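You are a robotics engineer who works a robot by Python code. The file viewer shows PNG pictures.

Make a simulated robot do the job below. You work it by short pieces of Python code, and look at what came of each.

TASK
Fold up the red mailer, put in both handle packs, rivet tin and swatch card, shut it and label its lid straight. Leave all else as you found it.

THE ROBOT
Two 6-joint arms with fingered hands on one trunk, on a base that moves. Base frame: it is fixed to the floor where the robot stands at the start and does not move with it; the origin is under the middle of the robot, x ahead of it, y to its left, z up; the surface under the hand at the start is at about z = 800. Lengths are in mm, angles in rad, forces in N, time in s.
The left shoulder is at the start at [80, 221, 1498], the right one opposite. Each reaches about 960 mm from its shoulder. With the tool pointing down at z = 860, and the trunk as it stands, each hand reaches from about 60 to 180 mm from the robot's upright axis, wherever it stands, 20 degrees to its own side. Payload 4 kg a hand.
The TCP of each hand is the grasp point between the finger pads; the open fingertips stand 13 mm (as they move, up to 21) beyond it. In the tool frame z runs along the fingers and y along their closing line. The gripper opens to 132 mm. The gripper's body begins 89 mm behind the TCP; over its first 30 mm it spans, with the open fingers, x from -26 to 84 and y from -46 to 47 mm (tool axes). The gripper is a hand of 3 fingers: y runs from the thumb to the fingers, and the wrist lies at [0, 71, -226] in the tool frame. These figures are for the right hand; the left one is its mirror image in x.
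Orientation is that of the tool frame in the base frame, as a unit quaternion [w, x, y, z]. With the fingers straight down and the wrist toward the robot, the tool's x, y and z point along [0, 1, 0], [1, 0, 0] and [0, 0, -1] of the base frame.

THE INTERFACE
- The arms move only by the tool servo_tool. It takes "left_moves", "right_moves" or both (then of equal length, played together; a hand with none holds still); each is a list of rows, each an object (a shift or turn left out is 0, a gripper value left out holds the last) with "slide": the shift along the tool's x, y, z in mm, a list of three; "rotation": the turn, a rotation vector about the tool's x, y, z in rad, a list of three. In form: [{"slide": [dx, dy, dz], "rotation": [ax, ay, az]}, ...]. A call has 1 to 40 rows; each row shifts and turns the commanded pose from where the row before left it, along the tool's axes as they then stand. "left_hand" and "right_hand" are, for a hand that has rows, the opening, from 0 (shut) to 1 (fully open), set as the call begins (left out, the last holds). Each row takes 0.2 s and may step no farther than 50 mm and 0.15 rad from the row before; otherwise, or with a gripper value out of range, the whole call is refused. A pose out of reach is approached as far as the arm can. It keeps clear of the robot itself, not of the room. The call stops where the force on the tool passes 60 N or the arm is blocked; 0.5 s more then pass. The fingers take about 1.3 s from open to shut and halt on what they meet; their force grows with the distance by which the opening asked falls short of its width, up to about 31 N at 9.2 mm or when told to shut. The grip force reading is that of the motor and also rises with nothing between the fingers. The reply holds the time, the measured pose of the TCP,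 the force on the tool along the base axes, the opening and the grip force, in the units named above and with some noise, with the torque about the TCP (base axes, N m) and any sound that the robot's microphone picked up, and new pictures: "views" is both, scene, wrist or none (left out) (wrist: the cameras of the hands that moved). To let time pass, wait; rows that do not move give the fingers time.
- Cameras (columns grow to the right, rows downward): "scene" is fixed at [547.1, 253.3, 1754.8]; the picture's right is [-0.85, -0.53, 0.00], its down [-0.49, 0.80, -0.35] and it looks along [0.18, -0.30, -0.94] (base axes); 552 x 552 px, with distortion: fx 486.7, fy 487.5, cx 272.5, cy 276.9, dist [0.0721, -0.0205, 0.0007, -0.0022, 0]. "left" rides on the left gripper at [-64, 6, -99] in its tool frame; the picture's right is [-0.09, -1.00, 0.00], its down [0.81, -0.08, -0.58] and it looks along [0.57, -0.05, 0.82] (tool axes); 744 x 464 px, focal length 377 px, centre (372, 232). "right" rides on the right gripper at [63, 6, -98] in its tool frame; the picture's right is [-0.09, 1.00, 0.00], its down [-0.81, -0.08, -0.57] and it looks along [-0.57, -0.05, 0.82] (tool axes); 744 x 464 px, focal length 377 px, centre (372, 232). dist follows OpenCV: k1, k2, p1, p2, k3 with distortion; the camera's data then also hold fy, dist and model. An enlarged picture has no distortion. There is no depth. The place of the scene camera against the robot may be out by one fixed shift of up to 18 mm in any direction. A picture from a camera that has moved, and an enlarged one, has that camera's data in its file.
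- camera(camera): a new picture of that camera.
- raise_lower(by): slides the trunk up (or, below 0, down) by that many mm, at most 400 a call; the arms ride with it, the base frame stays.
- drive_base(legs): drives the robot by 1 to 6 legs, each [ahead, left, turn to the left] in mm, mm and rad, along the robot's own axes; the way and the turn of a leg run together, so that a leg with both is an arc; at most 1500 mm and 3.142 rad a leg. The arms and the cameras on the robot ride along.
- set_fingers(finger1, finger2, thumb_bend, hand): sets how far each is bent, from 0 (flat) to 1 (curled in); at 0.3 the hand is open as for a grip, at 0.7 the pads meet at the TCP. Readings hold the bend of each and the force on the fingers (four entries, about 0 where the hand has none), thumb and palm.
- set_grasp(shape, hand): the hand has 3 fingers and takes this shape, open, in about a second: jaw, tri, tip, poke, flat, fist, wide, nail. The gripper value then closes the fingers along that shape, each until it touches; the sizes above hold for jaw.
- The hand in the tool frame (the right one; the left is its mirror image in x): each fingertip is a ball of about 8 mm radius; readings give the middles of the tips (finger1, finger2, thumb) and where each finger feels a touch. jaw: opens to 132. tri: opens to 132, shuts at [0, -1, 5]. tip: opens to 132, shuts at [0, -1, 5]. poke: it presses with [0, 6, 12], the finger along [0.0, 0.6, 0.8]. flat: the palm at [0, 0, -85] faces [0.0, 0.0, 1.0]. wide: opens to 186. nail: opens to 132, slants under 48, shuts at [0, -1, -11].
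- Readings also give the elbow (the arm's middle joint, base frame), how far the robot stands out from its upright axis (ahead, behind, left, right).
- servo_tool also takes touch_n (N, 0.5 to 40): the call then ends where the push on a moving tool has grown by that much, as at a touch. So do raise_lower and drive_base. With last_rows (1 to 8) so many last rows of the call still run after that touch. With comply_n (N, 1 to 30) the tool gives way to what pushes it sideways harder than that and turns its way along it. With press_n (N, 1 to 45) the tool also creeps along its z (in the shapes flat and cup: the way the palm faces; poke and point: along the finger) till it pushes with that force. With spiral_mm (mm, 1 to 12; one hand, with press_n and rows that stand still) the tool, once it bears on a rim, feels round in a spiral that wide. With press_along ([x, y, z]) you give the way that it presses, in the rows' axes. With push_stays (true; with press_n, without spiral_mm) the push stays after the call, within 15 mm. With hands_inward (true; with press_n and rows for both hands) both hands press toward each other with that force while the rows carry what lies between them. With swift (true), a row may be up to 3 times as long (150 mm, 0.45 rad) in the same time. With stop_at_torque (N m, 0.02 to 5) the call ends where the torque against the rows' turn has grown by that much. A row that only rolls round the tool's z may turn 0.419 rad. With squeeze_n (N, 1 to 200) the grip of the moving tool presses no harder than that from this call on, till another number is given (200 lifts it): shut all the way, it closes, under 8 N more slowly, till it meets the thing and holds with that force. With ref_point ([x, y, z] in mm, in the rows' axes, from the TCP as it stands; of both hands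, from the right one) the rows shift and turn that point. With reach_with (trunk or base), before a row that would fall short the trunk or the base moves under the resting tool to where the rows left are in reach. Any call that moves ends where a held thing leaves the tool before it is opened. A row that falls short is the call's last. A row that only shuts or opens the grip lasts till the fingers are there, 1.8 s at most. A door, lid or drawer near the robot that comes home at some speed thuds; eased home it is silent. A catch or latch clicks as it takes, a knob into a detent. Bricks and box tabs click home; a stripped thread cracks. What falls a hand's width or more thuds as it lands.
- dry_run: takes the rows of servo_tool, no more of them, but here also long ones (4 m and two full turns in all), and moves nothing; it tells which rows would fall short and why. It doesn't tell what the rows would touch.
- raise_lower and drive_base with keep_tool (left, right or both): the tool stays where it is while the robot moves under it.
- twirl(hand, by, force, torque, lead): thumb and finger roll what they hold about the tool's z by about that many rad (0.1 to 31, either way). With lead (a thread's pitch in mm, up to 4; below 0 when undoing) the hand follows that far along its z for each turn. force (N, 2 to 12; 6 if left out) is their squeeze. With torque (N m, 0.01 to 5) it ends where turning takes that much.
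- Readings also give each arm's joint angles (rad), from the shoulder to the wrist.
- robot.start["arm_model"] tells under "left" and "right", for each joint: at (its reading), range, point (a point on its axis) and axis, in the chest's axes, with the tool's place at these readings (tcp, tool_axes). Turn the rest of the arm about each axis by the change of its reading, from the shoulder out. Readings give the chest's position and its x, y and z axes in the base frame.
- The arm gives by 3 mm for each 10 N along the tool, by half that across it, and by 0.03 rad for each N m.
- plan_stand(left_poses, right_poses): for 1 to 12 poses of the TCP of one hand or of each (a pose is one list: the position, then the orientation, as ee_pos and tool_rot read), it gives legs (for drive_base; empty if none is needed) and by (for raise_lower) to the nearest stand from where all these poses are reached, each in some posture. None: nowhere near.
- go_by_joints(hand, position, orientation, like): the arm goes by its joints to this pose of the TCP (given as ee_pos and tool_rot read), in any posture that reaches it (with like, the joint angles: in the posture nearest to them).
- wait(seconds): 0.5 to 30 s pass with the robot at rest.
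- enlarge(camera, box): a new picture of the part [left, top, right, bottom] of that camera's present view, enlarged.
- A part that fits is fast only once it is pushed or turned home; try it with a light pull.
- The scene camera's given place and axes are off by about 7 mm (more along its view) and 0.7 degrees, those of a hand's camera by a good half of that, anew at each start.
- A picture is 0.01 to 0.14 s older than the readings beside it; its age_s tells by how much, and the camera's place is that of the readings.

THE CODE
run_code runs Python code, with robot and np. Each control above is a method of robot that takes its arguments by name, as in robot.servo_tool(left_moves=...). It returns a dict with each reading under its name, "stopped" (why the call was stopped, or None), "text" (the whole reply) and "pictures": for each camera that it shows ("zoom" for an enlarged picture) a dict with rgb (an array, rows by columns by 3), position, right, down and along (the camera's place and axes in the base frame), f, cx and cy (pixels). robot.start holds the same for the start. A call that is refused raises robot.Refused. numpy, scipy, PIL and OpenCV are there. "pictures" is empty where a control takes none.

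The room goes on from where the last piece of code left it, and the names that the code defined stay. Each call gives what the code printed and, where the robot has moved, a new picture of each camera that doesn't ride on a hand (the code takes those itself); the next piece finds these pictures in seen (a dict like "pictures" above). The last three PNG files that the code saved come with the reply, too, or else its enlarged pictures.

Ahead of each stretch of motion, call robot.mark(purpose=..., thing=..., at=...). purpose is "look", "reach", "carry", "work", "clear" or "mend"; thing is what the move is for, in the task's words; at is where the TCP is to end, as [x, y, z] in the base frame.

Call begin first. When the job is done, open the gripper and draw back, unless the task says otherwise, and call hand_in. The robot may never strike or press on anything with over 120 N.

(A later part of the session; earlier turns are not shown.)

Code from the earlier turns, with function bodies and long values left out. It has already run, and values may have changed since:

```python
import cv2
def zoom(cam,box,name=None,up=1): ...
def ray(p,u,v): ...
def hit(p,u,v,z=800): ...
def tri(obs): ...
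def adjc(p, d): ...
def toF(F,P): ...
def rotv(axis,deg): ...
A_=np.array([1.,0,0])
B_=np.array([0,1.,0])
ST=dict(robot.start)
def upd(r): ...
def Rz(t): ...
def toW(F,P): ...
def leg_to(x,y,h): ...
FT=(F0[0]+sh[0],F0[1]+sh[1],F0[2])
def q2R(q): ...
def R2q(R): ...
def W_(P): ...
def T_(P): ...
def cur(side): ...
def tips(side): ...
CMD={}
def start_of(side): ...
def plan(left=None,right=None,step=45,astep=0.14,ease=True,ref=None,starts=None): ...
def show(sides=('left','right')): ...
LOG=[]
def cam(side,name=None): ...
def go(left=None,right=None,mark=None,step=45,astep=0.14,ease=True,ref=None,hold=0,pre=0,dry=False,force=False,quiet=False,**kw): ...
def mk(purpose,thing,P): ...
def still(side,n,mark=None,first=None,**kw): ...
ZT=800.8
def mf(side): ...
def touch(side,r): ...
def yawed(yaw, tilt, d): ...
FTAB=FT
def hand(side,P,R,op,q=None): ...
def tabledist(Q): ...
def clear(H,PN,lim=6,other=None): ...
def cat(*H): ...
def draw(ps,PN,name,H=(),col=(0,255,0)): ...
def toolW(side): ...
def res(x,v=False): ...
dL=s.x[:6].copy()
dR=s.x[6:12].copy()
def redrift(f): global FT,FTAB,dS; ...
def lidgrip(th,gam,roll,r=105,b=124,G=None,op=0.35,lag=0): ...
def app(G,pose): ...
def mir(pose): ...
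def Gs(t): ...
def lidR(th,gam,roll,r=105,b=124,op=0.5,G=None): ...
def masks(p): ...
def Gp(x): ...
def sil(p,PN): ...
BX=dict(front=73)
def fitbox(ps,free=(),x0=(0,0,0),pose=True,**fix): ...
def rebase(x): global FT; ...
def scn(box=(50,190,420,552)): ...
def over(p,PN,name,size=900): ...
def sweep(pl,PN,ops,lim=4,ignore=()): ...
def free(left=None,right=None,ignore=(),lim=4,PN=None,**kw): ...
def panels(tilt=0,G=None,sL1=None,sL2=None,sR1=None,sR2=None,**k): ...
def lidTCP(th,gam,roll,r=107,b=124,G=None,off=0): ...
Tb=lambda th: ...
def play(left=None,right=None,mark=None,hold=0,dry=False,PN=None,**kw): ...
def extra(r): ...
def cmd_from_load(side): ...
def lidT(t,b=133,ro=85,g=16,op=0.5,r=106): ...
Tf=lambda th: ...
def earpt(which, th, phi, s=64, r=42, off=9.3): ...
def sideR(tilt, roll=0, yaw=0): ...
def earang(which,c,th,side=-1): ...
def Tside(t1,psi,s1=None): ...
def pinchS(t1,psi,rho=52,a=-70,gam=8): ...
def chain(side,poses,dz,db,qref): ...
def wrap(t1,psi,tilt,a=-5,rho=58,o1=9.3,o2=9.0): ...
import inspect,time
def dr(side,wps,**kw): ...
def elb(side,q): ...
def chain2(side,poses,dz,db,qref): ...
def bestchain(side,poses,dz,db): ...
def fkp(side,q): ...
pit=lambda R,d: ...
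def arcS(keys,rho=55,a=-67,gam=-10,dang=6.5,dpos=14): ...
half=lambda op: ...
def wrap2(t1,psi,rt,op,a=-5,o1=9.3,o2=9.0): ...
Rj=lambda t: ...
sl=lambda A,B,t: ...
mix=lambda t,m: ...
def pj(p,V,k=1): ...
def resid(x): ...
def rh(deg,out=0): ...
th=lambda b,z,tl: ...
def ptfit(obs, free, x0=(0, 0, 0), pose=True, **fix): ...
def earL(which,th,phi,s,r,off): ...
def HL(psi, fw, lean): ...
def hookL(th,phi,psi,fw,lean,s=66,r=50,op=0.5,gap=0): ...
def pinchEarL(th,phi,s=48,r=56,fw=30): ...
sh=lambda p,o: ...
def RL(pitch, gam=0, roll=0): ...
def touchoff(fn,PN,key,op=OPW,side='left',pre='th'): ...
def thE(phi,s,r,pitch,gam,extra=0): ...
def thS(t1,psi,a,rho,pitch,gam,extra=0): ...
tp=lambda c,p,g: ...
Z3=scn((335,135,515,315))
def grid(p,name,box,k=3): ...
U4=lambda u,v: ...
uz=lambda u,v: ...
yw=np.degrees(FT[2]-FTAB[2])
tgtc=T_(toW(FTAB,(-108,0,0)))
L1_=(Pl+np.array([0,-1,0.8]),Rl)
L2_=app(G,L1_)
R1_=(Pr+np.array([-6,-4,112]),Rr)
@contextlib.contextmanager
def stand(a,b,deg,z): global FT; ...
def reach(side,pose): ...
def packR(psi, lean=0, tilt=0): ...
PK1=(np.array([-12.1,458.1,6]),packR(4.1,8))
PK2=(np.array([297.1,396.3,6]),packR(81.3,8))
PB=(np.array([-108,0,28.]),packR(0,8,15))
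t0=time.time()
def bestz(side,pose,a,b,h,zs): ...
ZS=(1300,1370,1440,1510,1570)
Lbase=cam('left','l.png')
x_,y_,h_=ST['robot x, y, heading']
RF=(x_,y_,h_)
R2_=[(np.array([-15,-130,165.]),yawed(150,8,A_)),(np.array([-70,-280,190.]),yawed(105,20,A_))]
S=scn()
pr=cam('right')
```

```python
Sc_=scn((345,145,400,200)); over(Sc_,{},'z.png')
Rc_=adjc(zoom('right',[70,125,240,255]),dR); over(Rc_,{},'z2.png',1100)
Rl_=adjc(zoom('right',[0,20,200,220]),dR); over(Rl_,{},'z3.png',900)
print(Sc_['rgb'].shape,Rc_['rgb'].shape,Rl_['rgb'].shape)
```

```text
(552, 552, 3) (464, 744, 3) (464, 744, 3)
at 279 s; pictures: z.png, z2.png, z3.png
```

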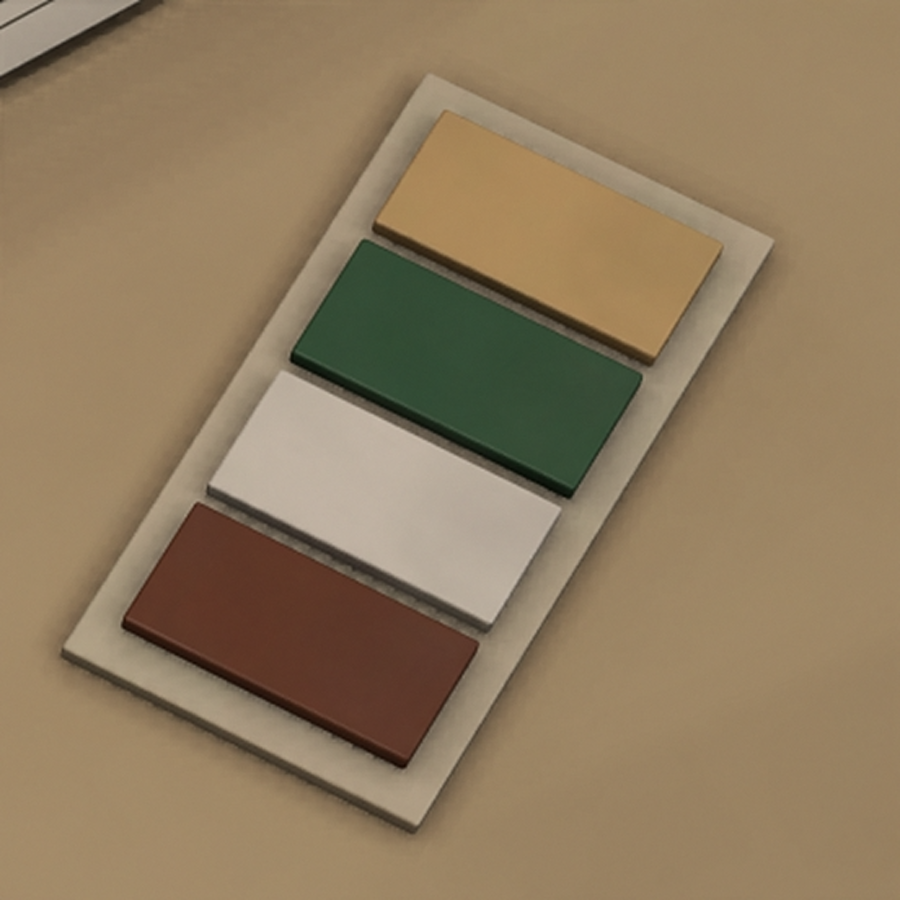

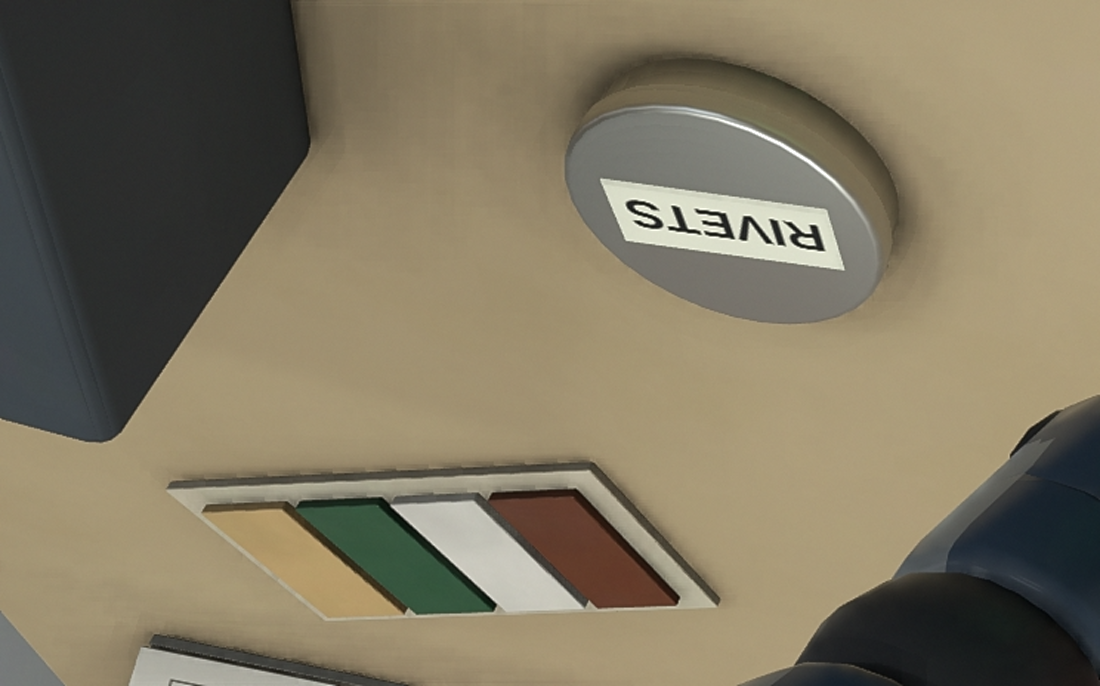

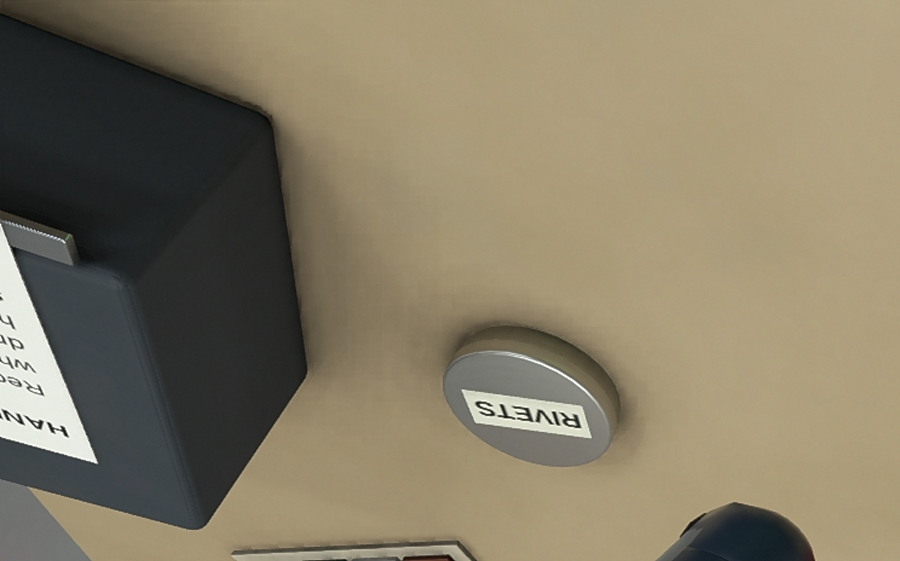

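```python
def uvk(p,u,v,size=900): k=size/p['rgb'].shape[1]; return (p,(u+.5)/k-.5,(v+.5)/k-.5)
tf=lambda P: toF(FTAB,P).round(1)
cs=[(428,73),(774,240),(416,822),(62,649)]; cr=[(327,620),(168,488),(591,470),(718,605)]
C4=[hit(*uvk(Sc_,*c),ZT+2.5) for c in cs]; print('card scene',[tf(c)[:2].tolist() for c in C4],[round(float(np.linalg.norm(C4[i]-C4[(i+1)%4])),1) for i in range(4)])
for a_,b_ in zip(cs,cr): P,e=tri([uvk(Sc_,*a_),uvk(Rc_,*b_,1100)]); print(tf(P),np.round(e,1))
P0=hit(*uvk(Sc_,416,832),ZT); print('card thickness',[(h,np.linalg.norm((hit(*uvk(Sc_,416,822),ZT+h)-P0)[:2]).round(2)) for h in(1.5,2,2.5,3,3.5)])
P0=hit(*uvk(Sc_,404,768),ZT+2.5); print('swatch',[(h,np.linalg.norm((hit(*uvk(Sc_,405,759),ZT+2.5+h)-P0)[:2]).round(2)) for h in(1.5,2,2.5,3,3.5)],np.linalg.norm(hit(*uvk(Sc_,405,759),ZT+5)-hit(*uvk(Sc_,124,620),ZT+5)))
for a_,b_ in[((221,540),(843,269)),((286,483),(625,241)),((241,567),(828,210)),((307,508),(600,179))]:
    P,e=tri([uvk(Z3,*a_),uvk(Rc_,*b_,1100)]); print('tin label',tf(P),np.round(e,1))
P,e=tri([uvk(Z3,499,352),uvk(Rl_,97,462)]); print('label far-left',tf(P),np.round(e,1))
P,e=tri([uvk(Z3,510,606),uvk(Rl_,272,118)]); print('disp foot',tf(P),np.round(e,1))
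P,e=tri([uvk(Z3,584,531),uvk(Rl_,76,265)]); print('peel plate',tf(P),np.round(e,1))
```

```text
card scene [[143.6, -581.1], [92.0, -599.9], [54.3, -496.1], [105.4, -476.7]] [54.9, 110.5, 54.7, 111.2]
[ 142.9 -578.9    4.3] [0.9 0.9]
[  91.8 -598.1    3.4] [1.1 1.1]
[  53.9 -494.2    3.5] [1.2 1.2]
[ 104.9 -475.3    3.4] [0.8 0.8]
card thickness [(1.5, np.float64(0.73)), (2, np.float64(0.52)), (2.5, np.float64(0.45)), (3, np.float64(0.58)), (3.5, np.float64(0.82))]
swatch [(1.5, np.float64(0.53)), (2, np.float64(0.3)), (2.5, np.float64(0.32)), (3, np.float64(0.56)), (3.5, np.float64(0.86))] 43.51156086837645
tin label [ -46.  -421.6   14.7] [1.1 1.1]
tin label [ -43.9 -461.1   15.8] [1.2 1.2]
tin label [ -60.1 -421.8   12.7] [0.1 0.1]
tin label [ -57.7 -462.2   13.5] [0.2 0.2]
label far-left [ -68.2 -539.6   75.5] [1.6 1.6]
disp foot [-142.6 -500.4    2. ] [2.8 2.8]
peel plate [-146.5 -508.2   74.4] [1.8 1.8]
at 279 s; pictures: none, as the robot has not moved
```

```python
Rc_card,Sc_card=Rc_,Sc_
def TB(pose):  # table frame -> working frame
    return (T_(toW(FTAB,pose[0])),Rz(FTAB[2]-FT[2])@pose[1])
def tabP(P): return toF(FTAB,W_(P))
BX.update(front=88,back=87)
x,PN=fitbox([S],x0=(-8,-2,-2.7)); rebase(x[:3])
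r=still('left',2,mark=('clear','red mailer (left wall)'),left_hand=0.4)
mk('clear','red mailer (left wall)',cur('left')[0]+[0,0,145])
r=upd(robot.raise_lower(by=145)); CMD.clear(); extra(r); show(); print(ST['chest position'])
LR=TB((np.array([-400,305,125.]),packR(8,8,24))); RR=TB((np.array([-415,-520,320.]),yawed(35,45,A_)))
Lm=TB((np.array([-215,225,190.]),yawed(55,22,A_)))
pl=free(left=[Lm,LR],right=[RR],dry=True,lim=15)
with stand(-400,130,0,1570): print(reach('left',(np.array([-25,457,125.]),packR(8,8,24))),reach('left',PK1),reach('left',PB))
```

```text
fit [-8.  -2.  -2.7] {} 1759
box in table frame [-116.   -2.] -2.7
left: P[ -7.  131.9  34.4] z[ 0.26 -0.03 -0.97] y[ 0.    1.   -0.03] F[-0.8 -0.5  0.1] w52.3 gf0.0 ff[0.0, 0.0, 0.1, 0.1, 0.1, 0.1] tips[[6.1, 166.4, 32.1], [-17.4, 165.9, 26.0], [-5.8, 96.7, 31.5]]
left: P[ -6.4 131.6 179.5] z[ 0.25 -0.03 -0.97] y[ 0.    1.   -0.03] F[-0.7 -0.2  0.2] w52.3 gf0.1 ff[0.1, 0.0, 0.0, 0.0, 0.1, 0.0] tips[[6.6, 166.1, 177.1], [-17.0, 165.5, 171.0], [-5.2, 96.4, 176.7]]
right: P[-117.5 -287.6  335.8] z[ 0.34  0.04 -0.94] y[-0.34  0.94 -0.09] F[-0.2 -0.8 -0.3] w65.3 gf0.1 ff[0.0, 0.0, 0.0, 0.1, 0.1, 0.1] tips[[-140.3, -253.8, 324.3], [-119.3, -245.1, 331.5], [-101.9, -326.6, 335.3]]
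[52.5, 384.7, 1571.5]
 left: n=12 ik err 0.0 margin 0.02 jump 0.19 q_end [ 0.46 -0.22  0.    1.79  0.02 -1.87 -0.38]
 right: n=12 ik err 0.0 margin 0.29 jump 0.10 q_end [ 0.95 -0.17  0.    2.23 -0.07 -1.64 -1.44]
DRY ['every row is in reach']
(0.13, 206, [0.5, -0.2, 1.8, 0.0, -1.9, -0.4]) (0.18, 318, [0.4, 0.2, 0.9, -0.1, -1.8, -0.3]) (0.5, 198, [-1.0, 0.1, 1.2, 0.4, -1.5, 0.8])
at 285 s; pictures: scene
```

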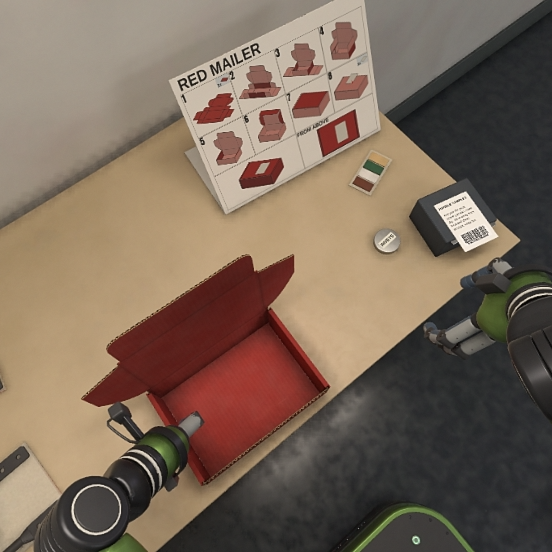

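```python
LR=TB((np.array([-395,318,125.]),packR(8,8,27))); RR=TB((np.array([-415,-510,320.]),yawed(35,45,A_)))
Lm=TB((np.array([-215,228,180.]),yawed(55,30,A_)))
free(left=[Lm,LR],right=[RR],lim=15,left_hand=1.0,mark=('reach','handle pack (near one)','left'),quiet=True)
p=toW(FTAB,(-405,115,0)); leg=leg_to(p[0],p[1],FTAB[2]); print(leg)
mk('reach','handle pack (near one)',TB((np.array([-25,455,125.]),np.eye(3)))[0])
r=upd(robot.drive_base(legs=[leg])); LOG.append(r['text']); CMD.clear(); extra(r)
x_,y_,h_=ST['robot x, y, heading']; print('base now',toF(FTAB,(x_,y_,ZT)).round(0),np.degrees(h_-FTAB[2])); print(tabP(cur('left')[0]),tabP(cur('right')[0]))
pl_=cam('left','l.png'); pr=cam('right'); draw(pr,panels(**BX),'r.png')
```

```text
[369.5784998829669, 138.15883842021313, 0.005160119823267473]
base now [-417.  121.    0.] -0.06646996960268894
[-36.999 459.433 124.5  ] [ -50.502 -370.423  320.   ]
at 292 s; pictures: scene, l.png, r.png
```

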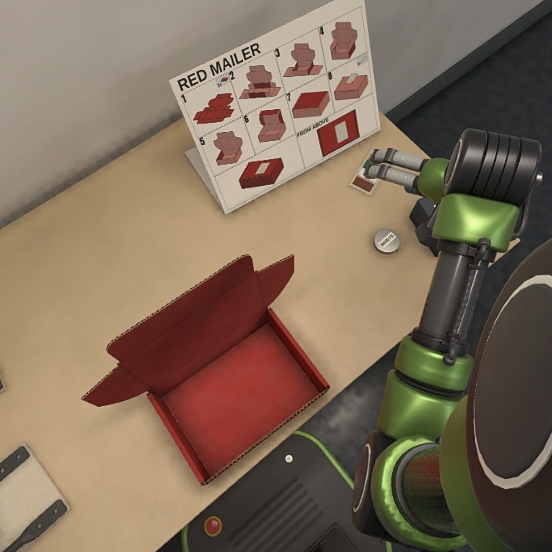

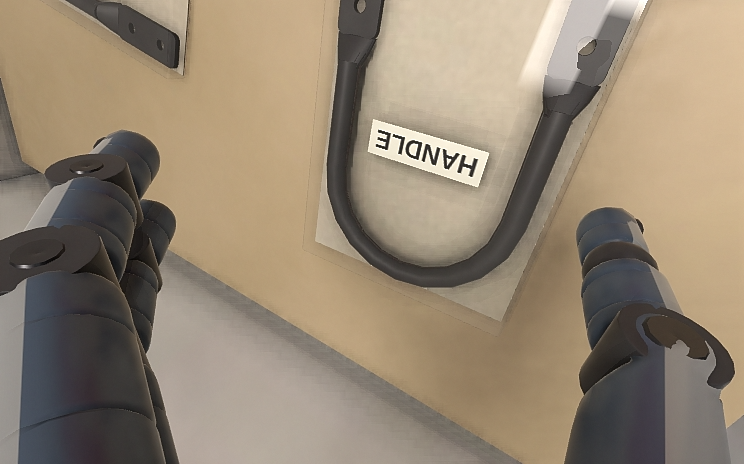

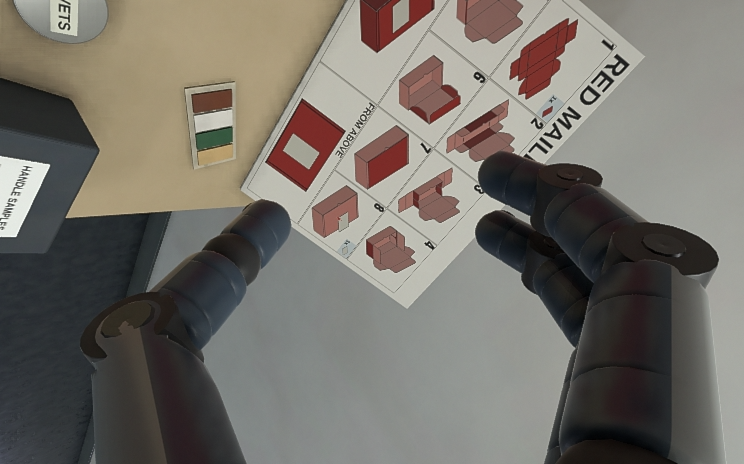

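```python
Rb_=adjc(zoom('right',[240,85,380,245]),dR); over(Rb_,{},'z.png',1200)
Rc2=adjc(zoom('right',[160,70,260,180]),dR); over(Rc2,{},'z2.png',900)
Lp1=adjc(zoom('left',[285,200,535,350]),dL); over(Lp1,{},'z3.png',1000)
```

```text
at 292 s; pictures: z.png, z2.png, z3.png
```

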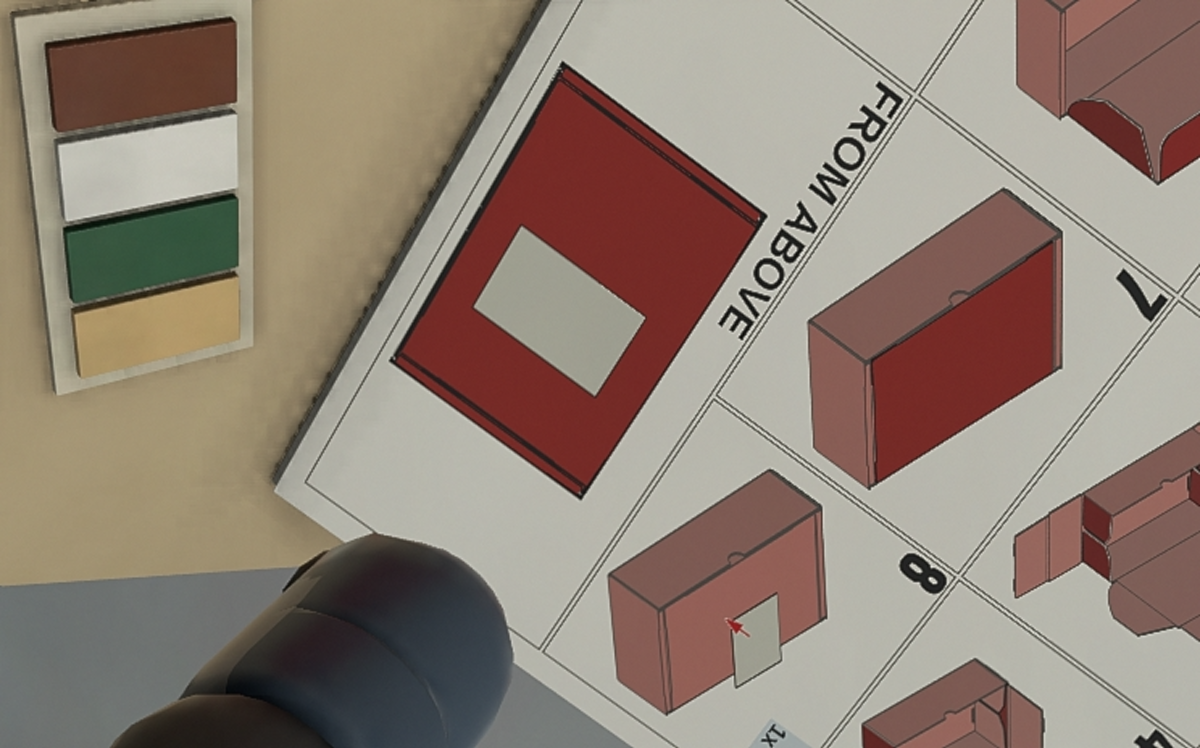

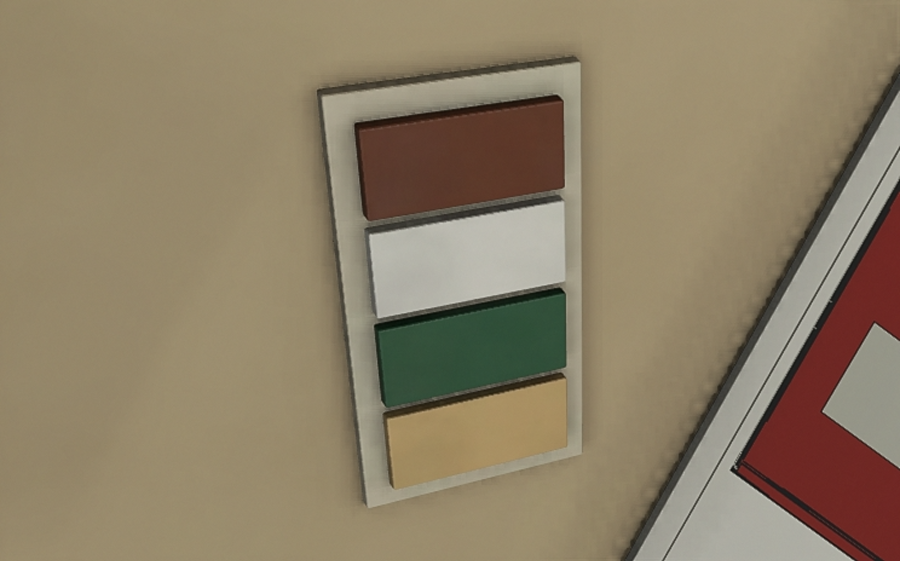

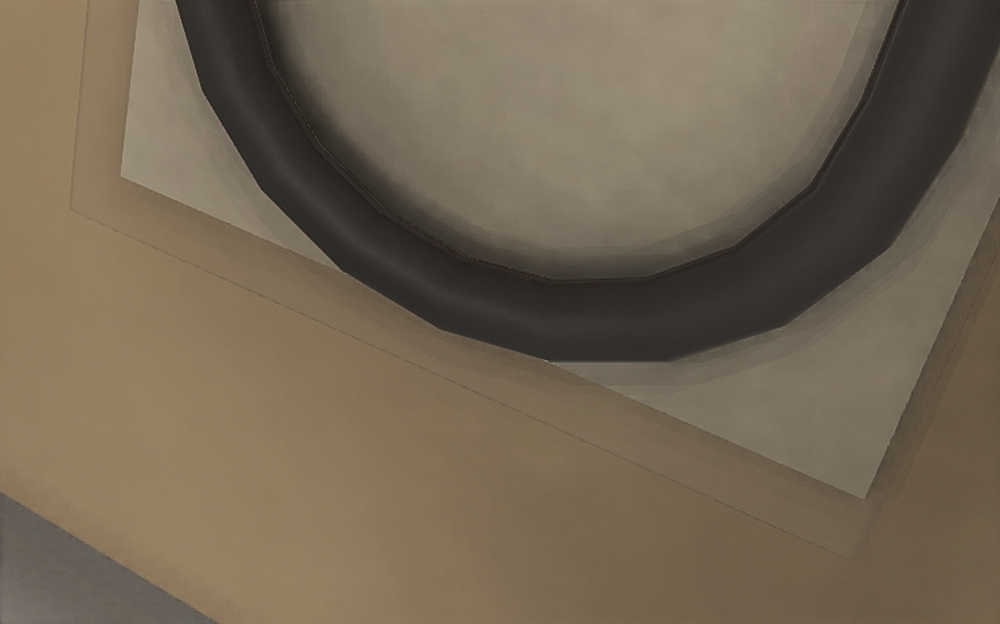

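```python
mc=[hit(*uvk(Rc2,*c),ZT+2.5) for c in[(581,453),(367,507),(319,96),(580,63)]]
print('card now',[tf(c)[:2].tolist() for c in mc]); print('was     ',[tf(c)[:2].tolist() for c in C4])
mp=[hit(*uvk(Lp1,*c,1000),ZT+2) for c in[(121,176),(865,498)]]; print('pack1 far corners',[tf(c)[:2].tolist() for c in mp],np.linalg.norm(mp[0]-mp[1]))
u=np.array([-0.0713,0.9975]); print('expected',(np.array([70.5,355.1])+217.4*u).round(1),(np.array([-79.1,344.4])+217.4*u).round(1))
print('top corners',[(h,[tf(hit(*uvk(Lp1,*c,1000),ZT+h))[:2].tolist() for c in[(70,207),(853,560)]]) for h in(14,16,18)])
print('pack2 corner',tf(hit(pl_,183,74,ZT+2)))
Hm=cv2.getPerspectiveTransform(np.float32([(765,216),(581,497),(391,359),(564,63)]),np.float32([(92,136.3),(92,-136.3),(-92,-136.3),(-92,136.3)]))
lb=cv2.perspectiveTransform(np.float32([[(645,318),(596,396),(473,307),(522,226)]]),Hm)[0]; print('label on lid',lb.round(1),lb.mean(0).round(1))
```

```text
card now [[138.4, -579.8], [86.8, -598.3], [49.1, -494.5], [101.2, -476.1]]
was      [[143.6, -581.1], [92.0, -599.9], [54.3, -496.1], [105.4, -476.7]]
pack1 far corners [[50.9, 571.1], [-98.8, 561.3]] 150.04714007230322
expected [ 55. 572.] [-94.6 561.3]
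top corners [(14, [[54.1, 574.3], [-100.4, 564.9]]), (16, [[52.9, 572.7], [-100.1, 563.4]]), (18, [[51.7, 571.1], [-99.8, 561.8]])]
pack2 corner [193.7 482.8   2. ]
label on lid [[ 58.   16.3]
 [ 58.7 -59.1]
 [-58.  -60.1]
 [-57.6  16.5]] [  0.2 -21.6]
at 292 s; pictures: none, as the robot has not moved
```

```python
redrift((-4.5,0.1,0.0))
mk('reach','handle pack (near one)',TB(PK1)[0])
r=upd(robot.set_grasp(shape='wide',hand='left')); CMD.clear(); print(r['left_fingertips'],r['left_bend'],r['left_grip_width'])
R1p=packR(4.0,7)
Hov=TB((np.array([-14,458,52.]),packR(4.0,7,5)))
pl=go(left=[Hov,TB((np.array([-12.1,458.1,9.]),R1p))],dry=True)
r=go(left=[Hov],left_hand=0.93,step=35,astep=0.1,mark=('reach','handle pack (near one)')); print(r['left_fingertips'],r['left_bend'],[tabP(t).round(1).tolist() for t in tips('left')])
def packpoly(c,yaw,z=0):
    return [np.array(c)+Rz(np.radians(yaw))@np.array([a,b,z]) for a,b in[(76.7,110.2),(-76.7,110.2),(-76.7,-110.2),(76.7,-110.2)]]
pl_=cam('left'); draw(pl_,{k:[T_(toW(FTAB,v)) for v in packpoly((-12.1,458.1,0),4.0,z)] for k,z in(('b',0),('t',16))},'l.png')
```

```text
[[-11.6, 101.6, -12.0], [12.5, 102.0, -12.5], [-0.5, -102.0, -14.5]] [0.02, 0.03, 0.2] 185.7
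 left: n=5 ik err 0.2 margin 0.06 jump 0.30 q_end [ 0.37  0.25  0.    0.87 -0.11 -1.82 -0.33]
DRY ['every row is in reach']
  left err [-0.3 -1.1  1.1] [ 0.1 -0.1  0.4]
left: P[ 80.  463.2  53.1] z[ 0.1  -0.11 -0.99] y[0.99 0.12 0.09] F[ 0.6 -0.1 -0.1] w173.9 gf0.1 ff[0.0, 0.0, 0.1, 0.1, 0.0, 0.0] tips[[174.5, 463.9, 70.8], [171.2, 487.0, 69.3], [-16.3, 453.3, 54.3]]
[[-12.0, 95.1, -7.8], [11.3, 94.5, -9.2], [0.8, -96.3, -10.0]] [0.1, 0.1, 0.31] [[80.2, 453.2, 70.8], [77.9, 476.4, 69.3], [-111.0, 451.5, 54.3]]
at 294 s; pictures: scene, l.png
```

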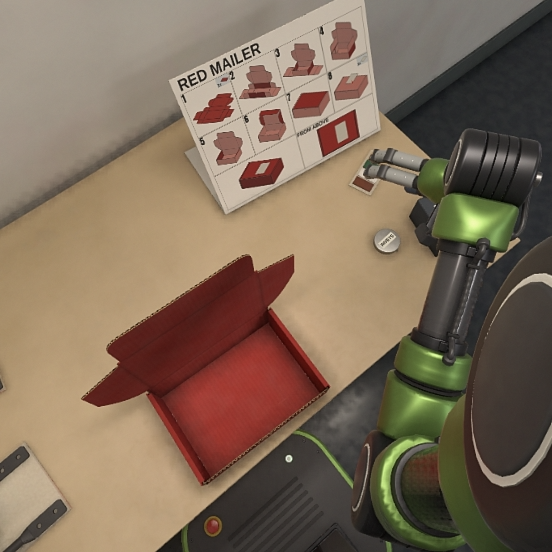

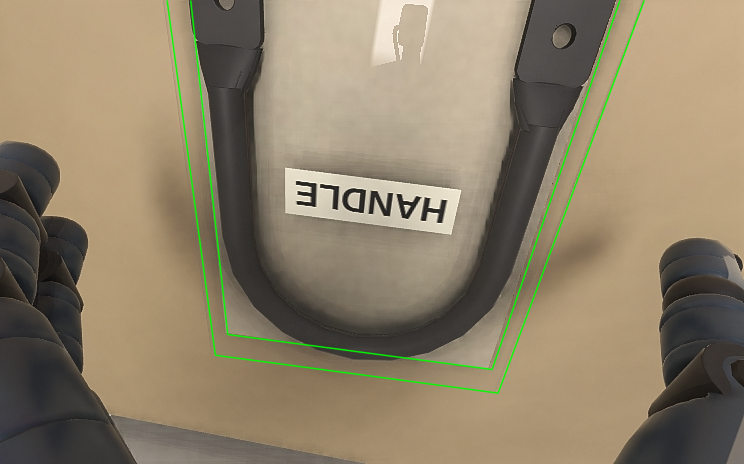

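```python
Lt=adjc(zoom('left',[560,220,744,464]),dL); over(Lt,{},'z.png',1100)
Lf=adjc(zoom('left',[0,130,200,400]),dL); over(Lf,{},'z2.png',1100)
def toolpt(side,p,u,v,x0):
    o,d=ray(p,u,v); P=np.array(ST[side+'_ee_pos']); R=q2R(ST[side+'_tool_rot']); o=R.T@(o-P); d=R.T@d; return (o+d*(x0-o[0])/d[0]).round(1)
print(toolpt('left',pl_,700,266,0),toolpt('left',pl_,22,177,-12))
print(robot.start['text'][:3000] if 'text' in robot.start else robot.start.keys())
```

```text
[  0.  -97.6 -12.3] [-12.   91.9 -11.9]
time_s: 0.0
left_ee_pos: [688.7, 175.4, 1031.5]
left_tool_rot: [-0.002, 0.707, 0.707, -0.002]
left_ft_force: [0.1, 0.3, 0.1]
left_torque: [-0.04, -0.03, 0.01]
left_grip_width: 131.7
left_grip_force: 0.0
left_shape: jaw
left_bend: [0.3, 0.3, 0.3]
left_finger forces: [0.1, 0.0, 0.0, 0.1, 0.0, 0.0]
left_fingertips: [[-11.5, 74.2, 4.3], [11.9, 73.9, 6.0], [-0.6, -75.1, 4.5]]
left_joint angles: [-0.066, 1.227, 0.0, 0.01, 0.045, -1.936, 0.066]
left_elbow: [446.2, 197.7, 1407.4]
right_ee_pos: [605.7, -341.8, 903.0]
right_tool_rot: [-0.001, 0.707, 0.707, 0.0]
right_ft_force: [-0.1, 0.0, -0.6]
right_torque: [0.03, -0.02, -0.02]
right_grip_width: 132.1
right_grip_force: 0.1
right_shape: jaw
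right_bend: [0.3, 0.3, 0.3]
right_finger forces: [0.0, 0.0, 0.0, 0.0, 0.1, 0.1]
right_fingertips: [[12.7, 73.6, 4.5], [-12.4, 73.5, 4.7], [-0.7, -74.9, 5.1]]
right_joint angles: [0.202, 0.731, 0.0, 0.613, -0.145, -2.026, -0.22]
right_elbow: [353.6, -276.7, 1243.3]
trunk travel left (down, up): [-751.0, 89.0]
robot x, y, heading: [-0.9, -2.4, -0.001]
stands out: [817.0, 290.0, 296.0, 389.0]
chest position: [6.7, -0.9, 1499.9]
chest axes: [[1.0, 0.0, -0.004], [0.0, 1.0, 0.0005], [0.004, -0.0005, 1.0]]
at 294 s; pictures: z.png, z2.png
```

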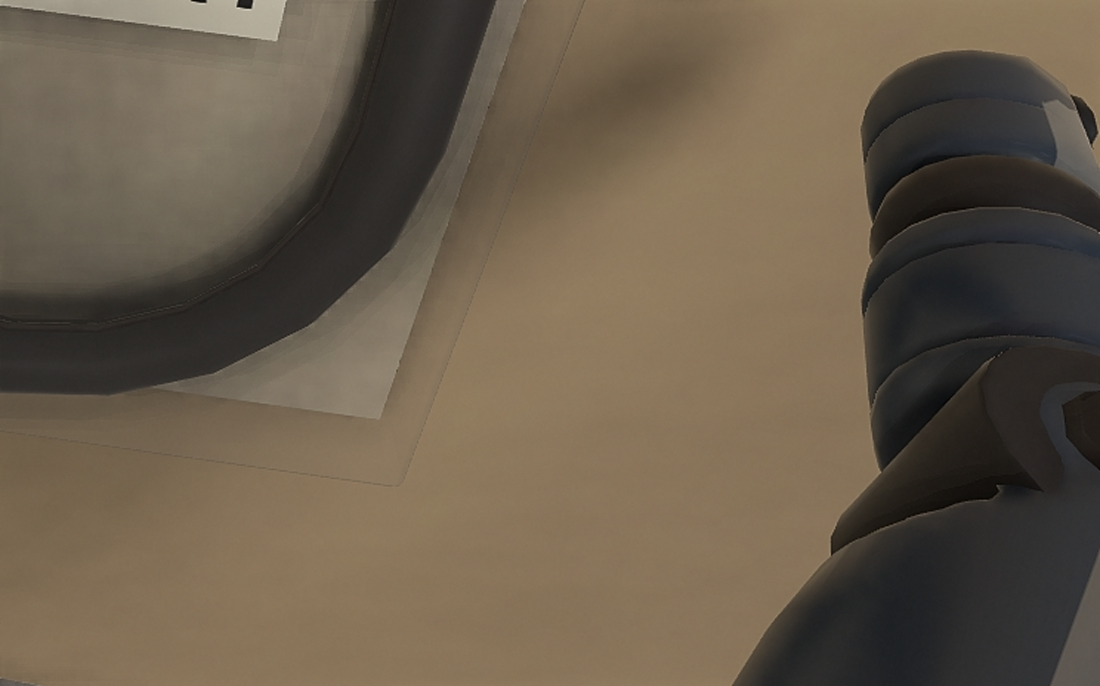

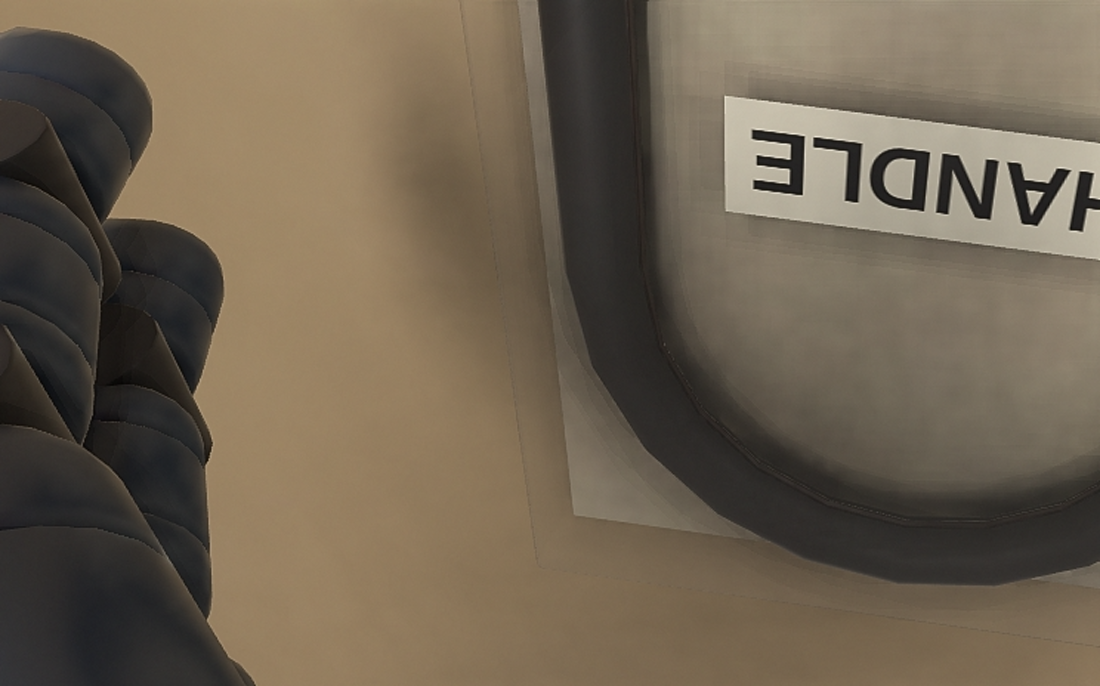

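```python
G1=TB((np.array([-12.1,458.1,6.5]),packR(4.0,5)))
r=go(left=[G1],step=16,astep=0.06,mark=('reach','handle pack (near one)'),quiet=True); print([tabP(t).round(1).tolist() for t in tips('left')])
r=still('left',1,left_hand=0.0,squeeze_n=200); print(touch('left',r),r['left_fingertips'],r['left_bend'])
pl_=cam('left'); draw(pl_,{k:[T_(toW(FTAB,v)) for v in packpoly((-12.1,458.1,0),4.0,z)] for k,z in(('b',0),('t',16))},'l.png')
```

```text
[[84.5, 454.1, 16.1], [82.2, 477.3, 15.4], [-107.3, 453.0, 17.4]]
left: P[ 81.5 464.    7.8] z[ 0.01 -0.09 -1.  ] y[ 0.99  0.12 -0.  ] F[0.7 1.  4. ] w154.4 gf31.0 ff[16.4, 16.9, 0.0, 0.0, 32.9, 0.0] tips[[168.4, 462.8, 10.3], [165.5, 486.2, 8.2], [0.4, 454.2, 9.3]]
[([161.9, 463.2, 14.7], [-6.5, 0.4, 4.3]), ([159.6, 485.6, 14.3], [-5.9, -0.6, 6.1]), ([7.7, 456.0, 15.8], [7.3, 1.8, 6.5])] [[-11.8, 86.1, -1.8], [11.9, 86.0, -1.8], [-0.1, -81.7, -1.2]] [0.19, 0.19, 0.31]
at 297 s; pictures: scene, l.png
```

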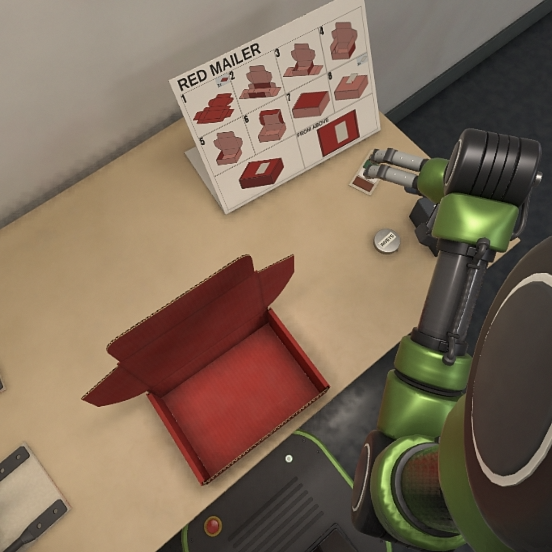

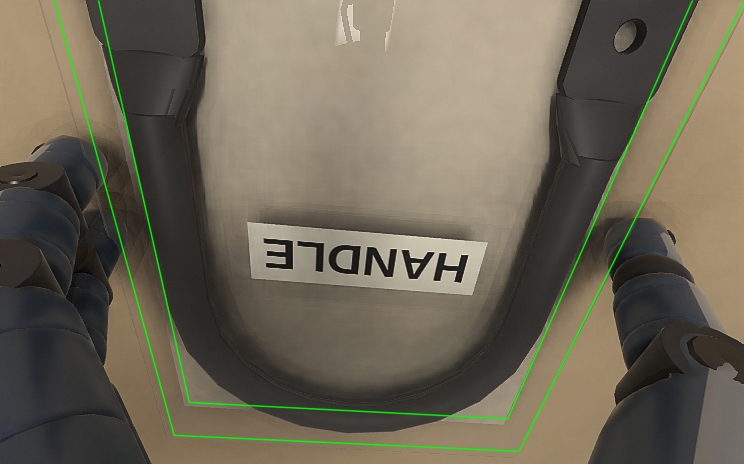

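```python
P0,R0=start_of('left'); Pm0,Rm0=cur('left')
r=go(left=[(P0+np.array([0,0,26.]),rotv(R0[:,0],-3)@R0)],step=7,hold=2,mark=('carry','handle pack (near one)')); print(touch('left',r),r['left_fingertips'],mf('left'),r['left_torque'])
pl_=cam('left','l.png')
```

```text
left err [-0.9 -0.9  0.9] [-0.1  0.1 -0. ]
left: P[ 81.2 463.6  33.4] z[ 0.06 -0.08 -0.99] y[0.99 0.12 0.05] F[ 0.6 -0.5 -0.7] w154.7 gf30.2 ff[16.2, 17.5, 0.0, 0.0, 32.3, 0.0] tips[[167.8, 462.5, 40.6], [165.0, 485.9, 38.4], [0.1, 453.8, 30.5]]
[([160.9, 463.1, 44.2], [-6.9, 0.6, 3.6]), ([158.8, 485.4, 43.9], [-6.2, -0.5, 5.5]), ([7.9, 454.7, 35.9], [7.8, 0.9, 5.4])] [[-11.8, 86.1, -1.8], [11.9, 86.0, -1.8], [-0.1, -81.7, -1.2]] [-0.15  0.06 -0.53] [0.02, 0.04, 0.0]
at 299 s; pictures: scene, l.png
```

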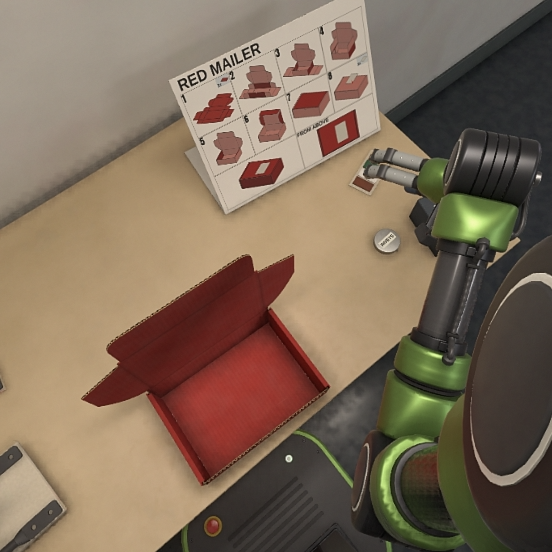

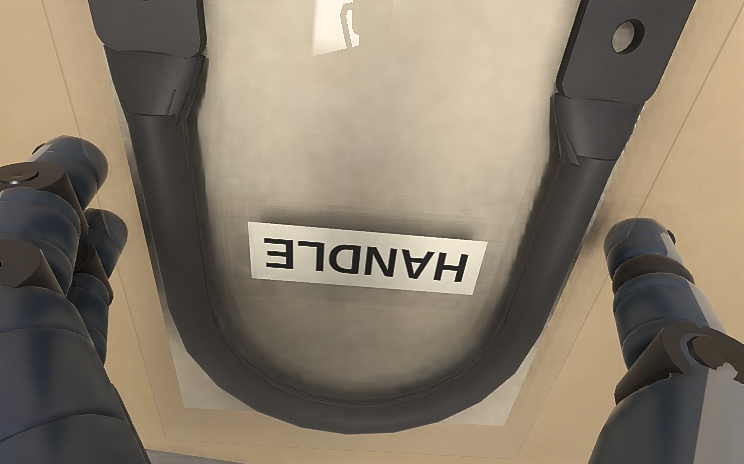

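```python
def M4(p): T=np.eye(4); T[:3,:3]=p[1]; T[:3,3]=p[0]; return T
def PR(T): return (T[:3,3].copy(),T[:3,:3].copy())
pk0=TB((np.array([-10.8,458.1,8.]),Rz(np.radians(4.0))))
Ttp=np.linalg.inv(M4((Pm0,Rm0)))@M4(pk0)   # pack in tool
TIPW=np.array([[-11.8,86.1,-1.8],[11.9,86.0,-1.8],[-0.1,-81.7,-1.2]])
def packpose(c,th,yaw=0): return PR(M4((np.array(c,float),Rz(np.radians(yaw))@rotv(B_,-th)))@np.linalg.inv(Ttp))
def packpts(pose):
    T=M4(pose)@Ttp; return np.array([(T@[a,b,z,1])[:3] for z in(-8,8) for a,b in[(76.7,110.2),(-76.7,110.2),(-76.7,-110.2),(76.7,-110.2)]])
def packsph(pose):
    V=packpts(pose); E=[(i,(i+1)%4) for i in range(4)]+[(4+i,4+(i+1)%4) for i in range(4)]
    Q=[V[i]*(1-t)+V[j]*t for i,j in E for t in np.linspace(0,1,12)]; n=['pack']*len(Q); r=[0]*len(Q); P,R=pose
    for k,t in enumerate(TIPW):
        b=np.array([t[0],33*np.sign(t[1]),-95])
        for u_ in np.linspace(0,1,10): Q.append(P+R@(t*(1-u_)+b*u_)); r.append(8.6+(min(u_,0.55)/0.55)*3.4); n.append('th' if k==2 else 'f')
    H=hand('left',P,R,1.0); keep=[i for i,s in enumerate(H[0]) if s in('body','neck','cam','wrist')]
    return n+[H[0][i] for i in keep],np.vstack([Q,H[1][keep]]),np.r_[r,H[2][keep]]
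def place(th,z0,gap=0,ath=-77.5,b=0):
    p=packpose((0,b,50),th); V=packpts(p); t=p[0]+p[1]@TIPW[2]
    dz=max(z0+gap-V[:,2].min(),2.5+7.8+gap-t[2]); return (p[0]+np.array([ath-t[0],0,dz]),p[1])
PN=panels(**BX)
for g in(0,30,60,75,95):
    p=place(20,2.5,g,-77.5 if g<40 else -76); print(g,p[0].round(1),[(p[0]+p[1]@t).round(1).tolist() for t in TIPW],clear(packsph(p),PN,10))
PH=place(21,2.5,96,-78)
W1=[packpose((45,450,85),12,4),packpose((-14,350,128),20,1),packpose((-14,160,133),21),PH]
pl=plan(left=W1,step=40); cm={}
for p in pl['left'][1]:
    for k,v in clear(packsph(p),PN,14).items(): cm[k]=min(cm.get(k,99),v)
print(len(pl['left'][1]),cm); pl=go(left=W1+[place(20,2.5)],step=40,dry=True)
```

```text
0 [-0.2 -0.4 36.8] [[79.9, -11.7, 68.6], [80.4, 11.9, 66.6], [-77.5, -0.6, 10.3]] {'pack-base': 2.1, 'th-base': -0.1, 'th-front': 2.9, 'f-back': 3.1, 'f-lid': 9.3, 'pack-table': 4.9, 'th-table': 2.7}
30 [-0.2 -0.4 66.8] [[79.9, -11.7, 98.6], [80.4, 11.9, 96.6], [-77.5, -0.6, 40.3]] {'th-front': 4.0, 'f-lid': 4.6}
60 [ 1.3 -0.4 96.8] [[81.4, -11.7, 128.6], [81.9, 11.9, 126.6], [-76.0, -0.6, 70.3]] {'th-front': 6.5, 'f-lid': 4.6}
75 [  1.3  -0.4 111.8] [[81.4, -11.7, 143.6], [81.9, 11.9, 141.6], [-76.0, -0.6, 85.3]] {'th-front': 7.4, 'f-lid': 5.3}
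95 [  1.3  -0.4 131.8] [[81.4, -11.7, 163.6], [81.9, 11.9, 161.6], [-76.0, -0.6, 105.3]] {'f-lid': 6.2}
15 {'th-front': 13.4, 'th-outerL': 12.4, 'th-spineL': 12.8, 'th-innerL': 13.4, 'f-lid': 9.4}
 left: n=18 ik err 0.1 margin 0.05 jump 0.26 q_end [-1.    0.07  0.    1.24  0.33 -1.47  0.84]
DRY ['every row is in reach']
at 299 s; pictures: scene
```

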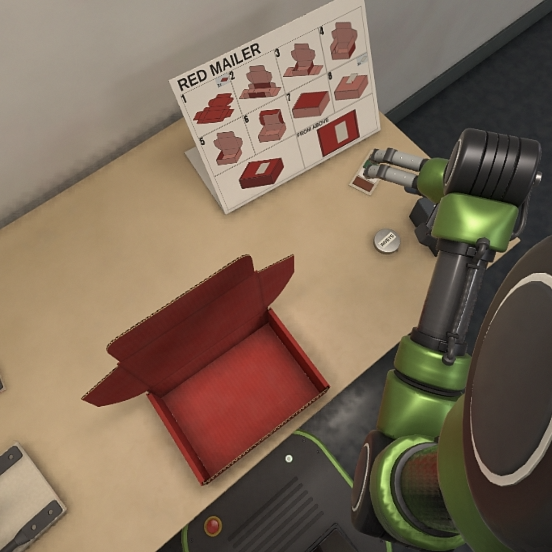

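```python
r=go(left=W1,step=36,astep=0.1,mark=('carry','handle pack (near one)')); print(touch('left',r))
def packPN(pose): V=packpts(pose); return {'pb':V[:4],'pt':V[4:]}
S=scn((60,240,372,552)); over(S,{**panels(**BX),**packPN(cur('left'))},'s.png')
pl_=cam('left'); draw(pl_,{**panels(**BX),**packPN(cur('left'))},'l.png')
```

```text
left err [1.9 1.1 1.5] [-0.   0.2  0. ]
left: P[  0.7   0.8 135.7] z[ 0.35 -0.09 -0.93] y[0.94 0.   0.35] F[-0.3 -0.3 -1.1] w156.4 gf31.1 ff[15.6, 16.8, 0.0, 0.0, 31.4, 0.0] tips[[80.0, -10.9, 168.8], [81.0, 13.1, 166.6], [-76.2, 0.5, 108.1]]
[([72.4, -9.6, 168.5], [-7.6, 1.3, -0.3]), ([72.0, 13.5, 169.7], [-9.0, 0.4, 3.1]), ([-72.5, 0.8, 114.8], [3.7, 0.4, 6.7])]
at 304 s; pictures: scene, s.png, l.png
```

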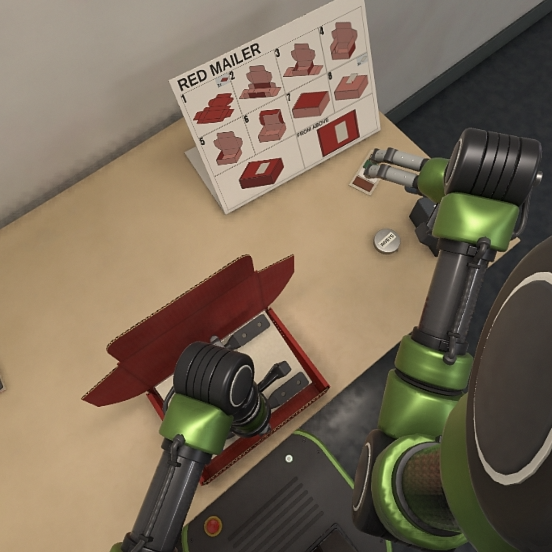

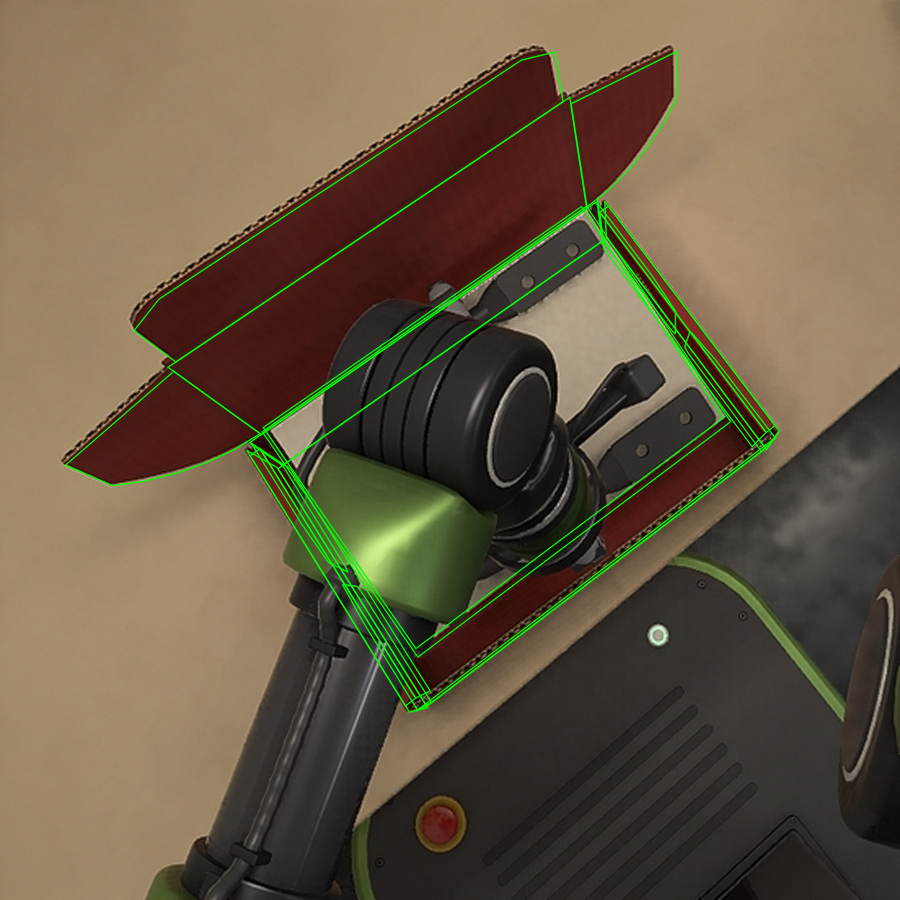

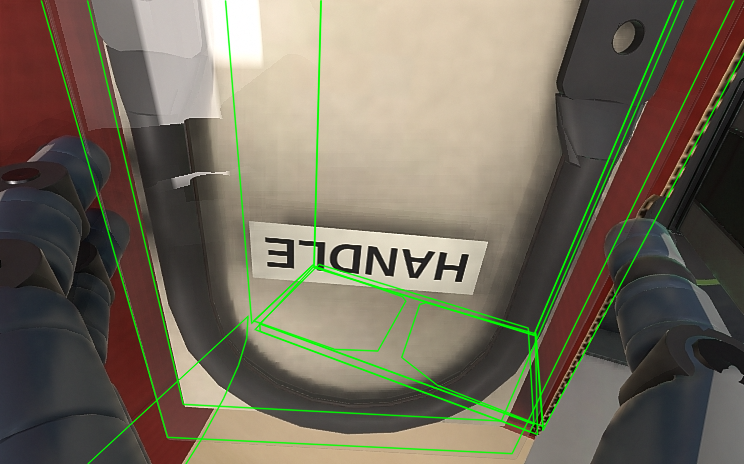

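```python
CMD.pop('left',None)
r=go(left=[place(20.5,2.5,60,-77),place(20,2.5,12,-77.5)],step=20,mark=('carry','handle pack (near one)'))
r=go(left=[place(20,2.5,-3,-77.5)],step=4,touch_n=2.5,ease=False,mark=('carry','handle pack (near one)')); print(touch('left',r))
S=scn((60,240,372,552)); over(S,{**panels(**BX),**packPN(cur('left'))},'s.png')
pl_=cam('left'); draw(pl_,{**panels(**BX),**packPN(cur('left'))},'l.png')
```

```text
left err [-1.7 -1.9 -0.4] [ 0.2 -0.1  0.1]
left: P[-1.9 -2.2 48.4] z[ 0.34 -0.09 -0.94] y[0.94 0.   0.34] F[ 0.2  0.2 -0.7] w156.4 gf31.0 ff[16.0, 16.6, 0.0, 0.1, 32.3, 0.0] tips[[77.8, -13.9, 80.5], [78.6, 10.0, 78.3], [-79.2, -2.5, 21.8]]
  left err [-1.2 -1.8  4.2] [-0.  0.  0.]
 >> ["stopped in row 4 (left hand): the force on the tool changed by as much as was asked; the commanded pose now lies on the row's line, as far along as the tool got"]
left: P[-1.4 -2.2 38. ] z[ 0.34 -0.09 -0.94] y[0.94 0.   0.34] F[ 1.2 -0.3  0. ] w156.7 gf31.1 ff[16.3, 16.7, 0.1, 0.1, 33.1, 0.0] tips[[78.3, -13.8, 69.9], [79.2, 10.2, 67.7], [-78.7, -2.4, 11.5]]
[([70.7, -13.0, 70.2], [-7.6, 0.8, 0.3]), ([71.2, 10.5, 71.2], [-8.0, 0.3, 3.5]), ([-74.5, -2.0, 18.6], [4.3, 0.5, 7.0])]
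at 307 s; pictures: scene, s.png, l.png
```

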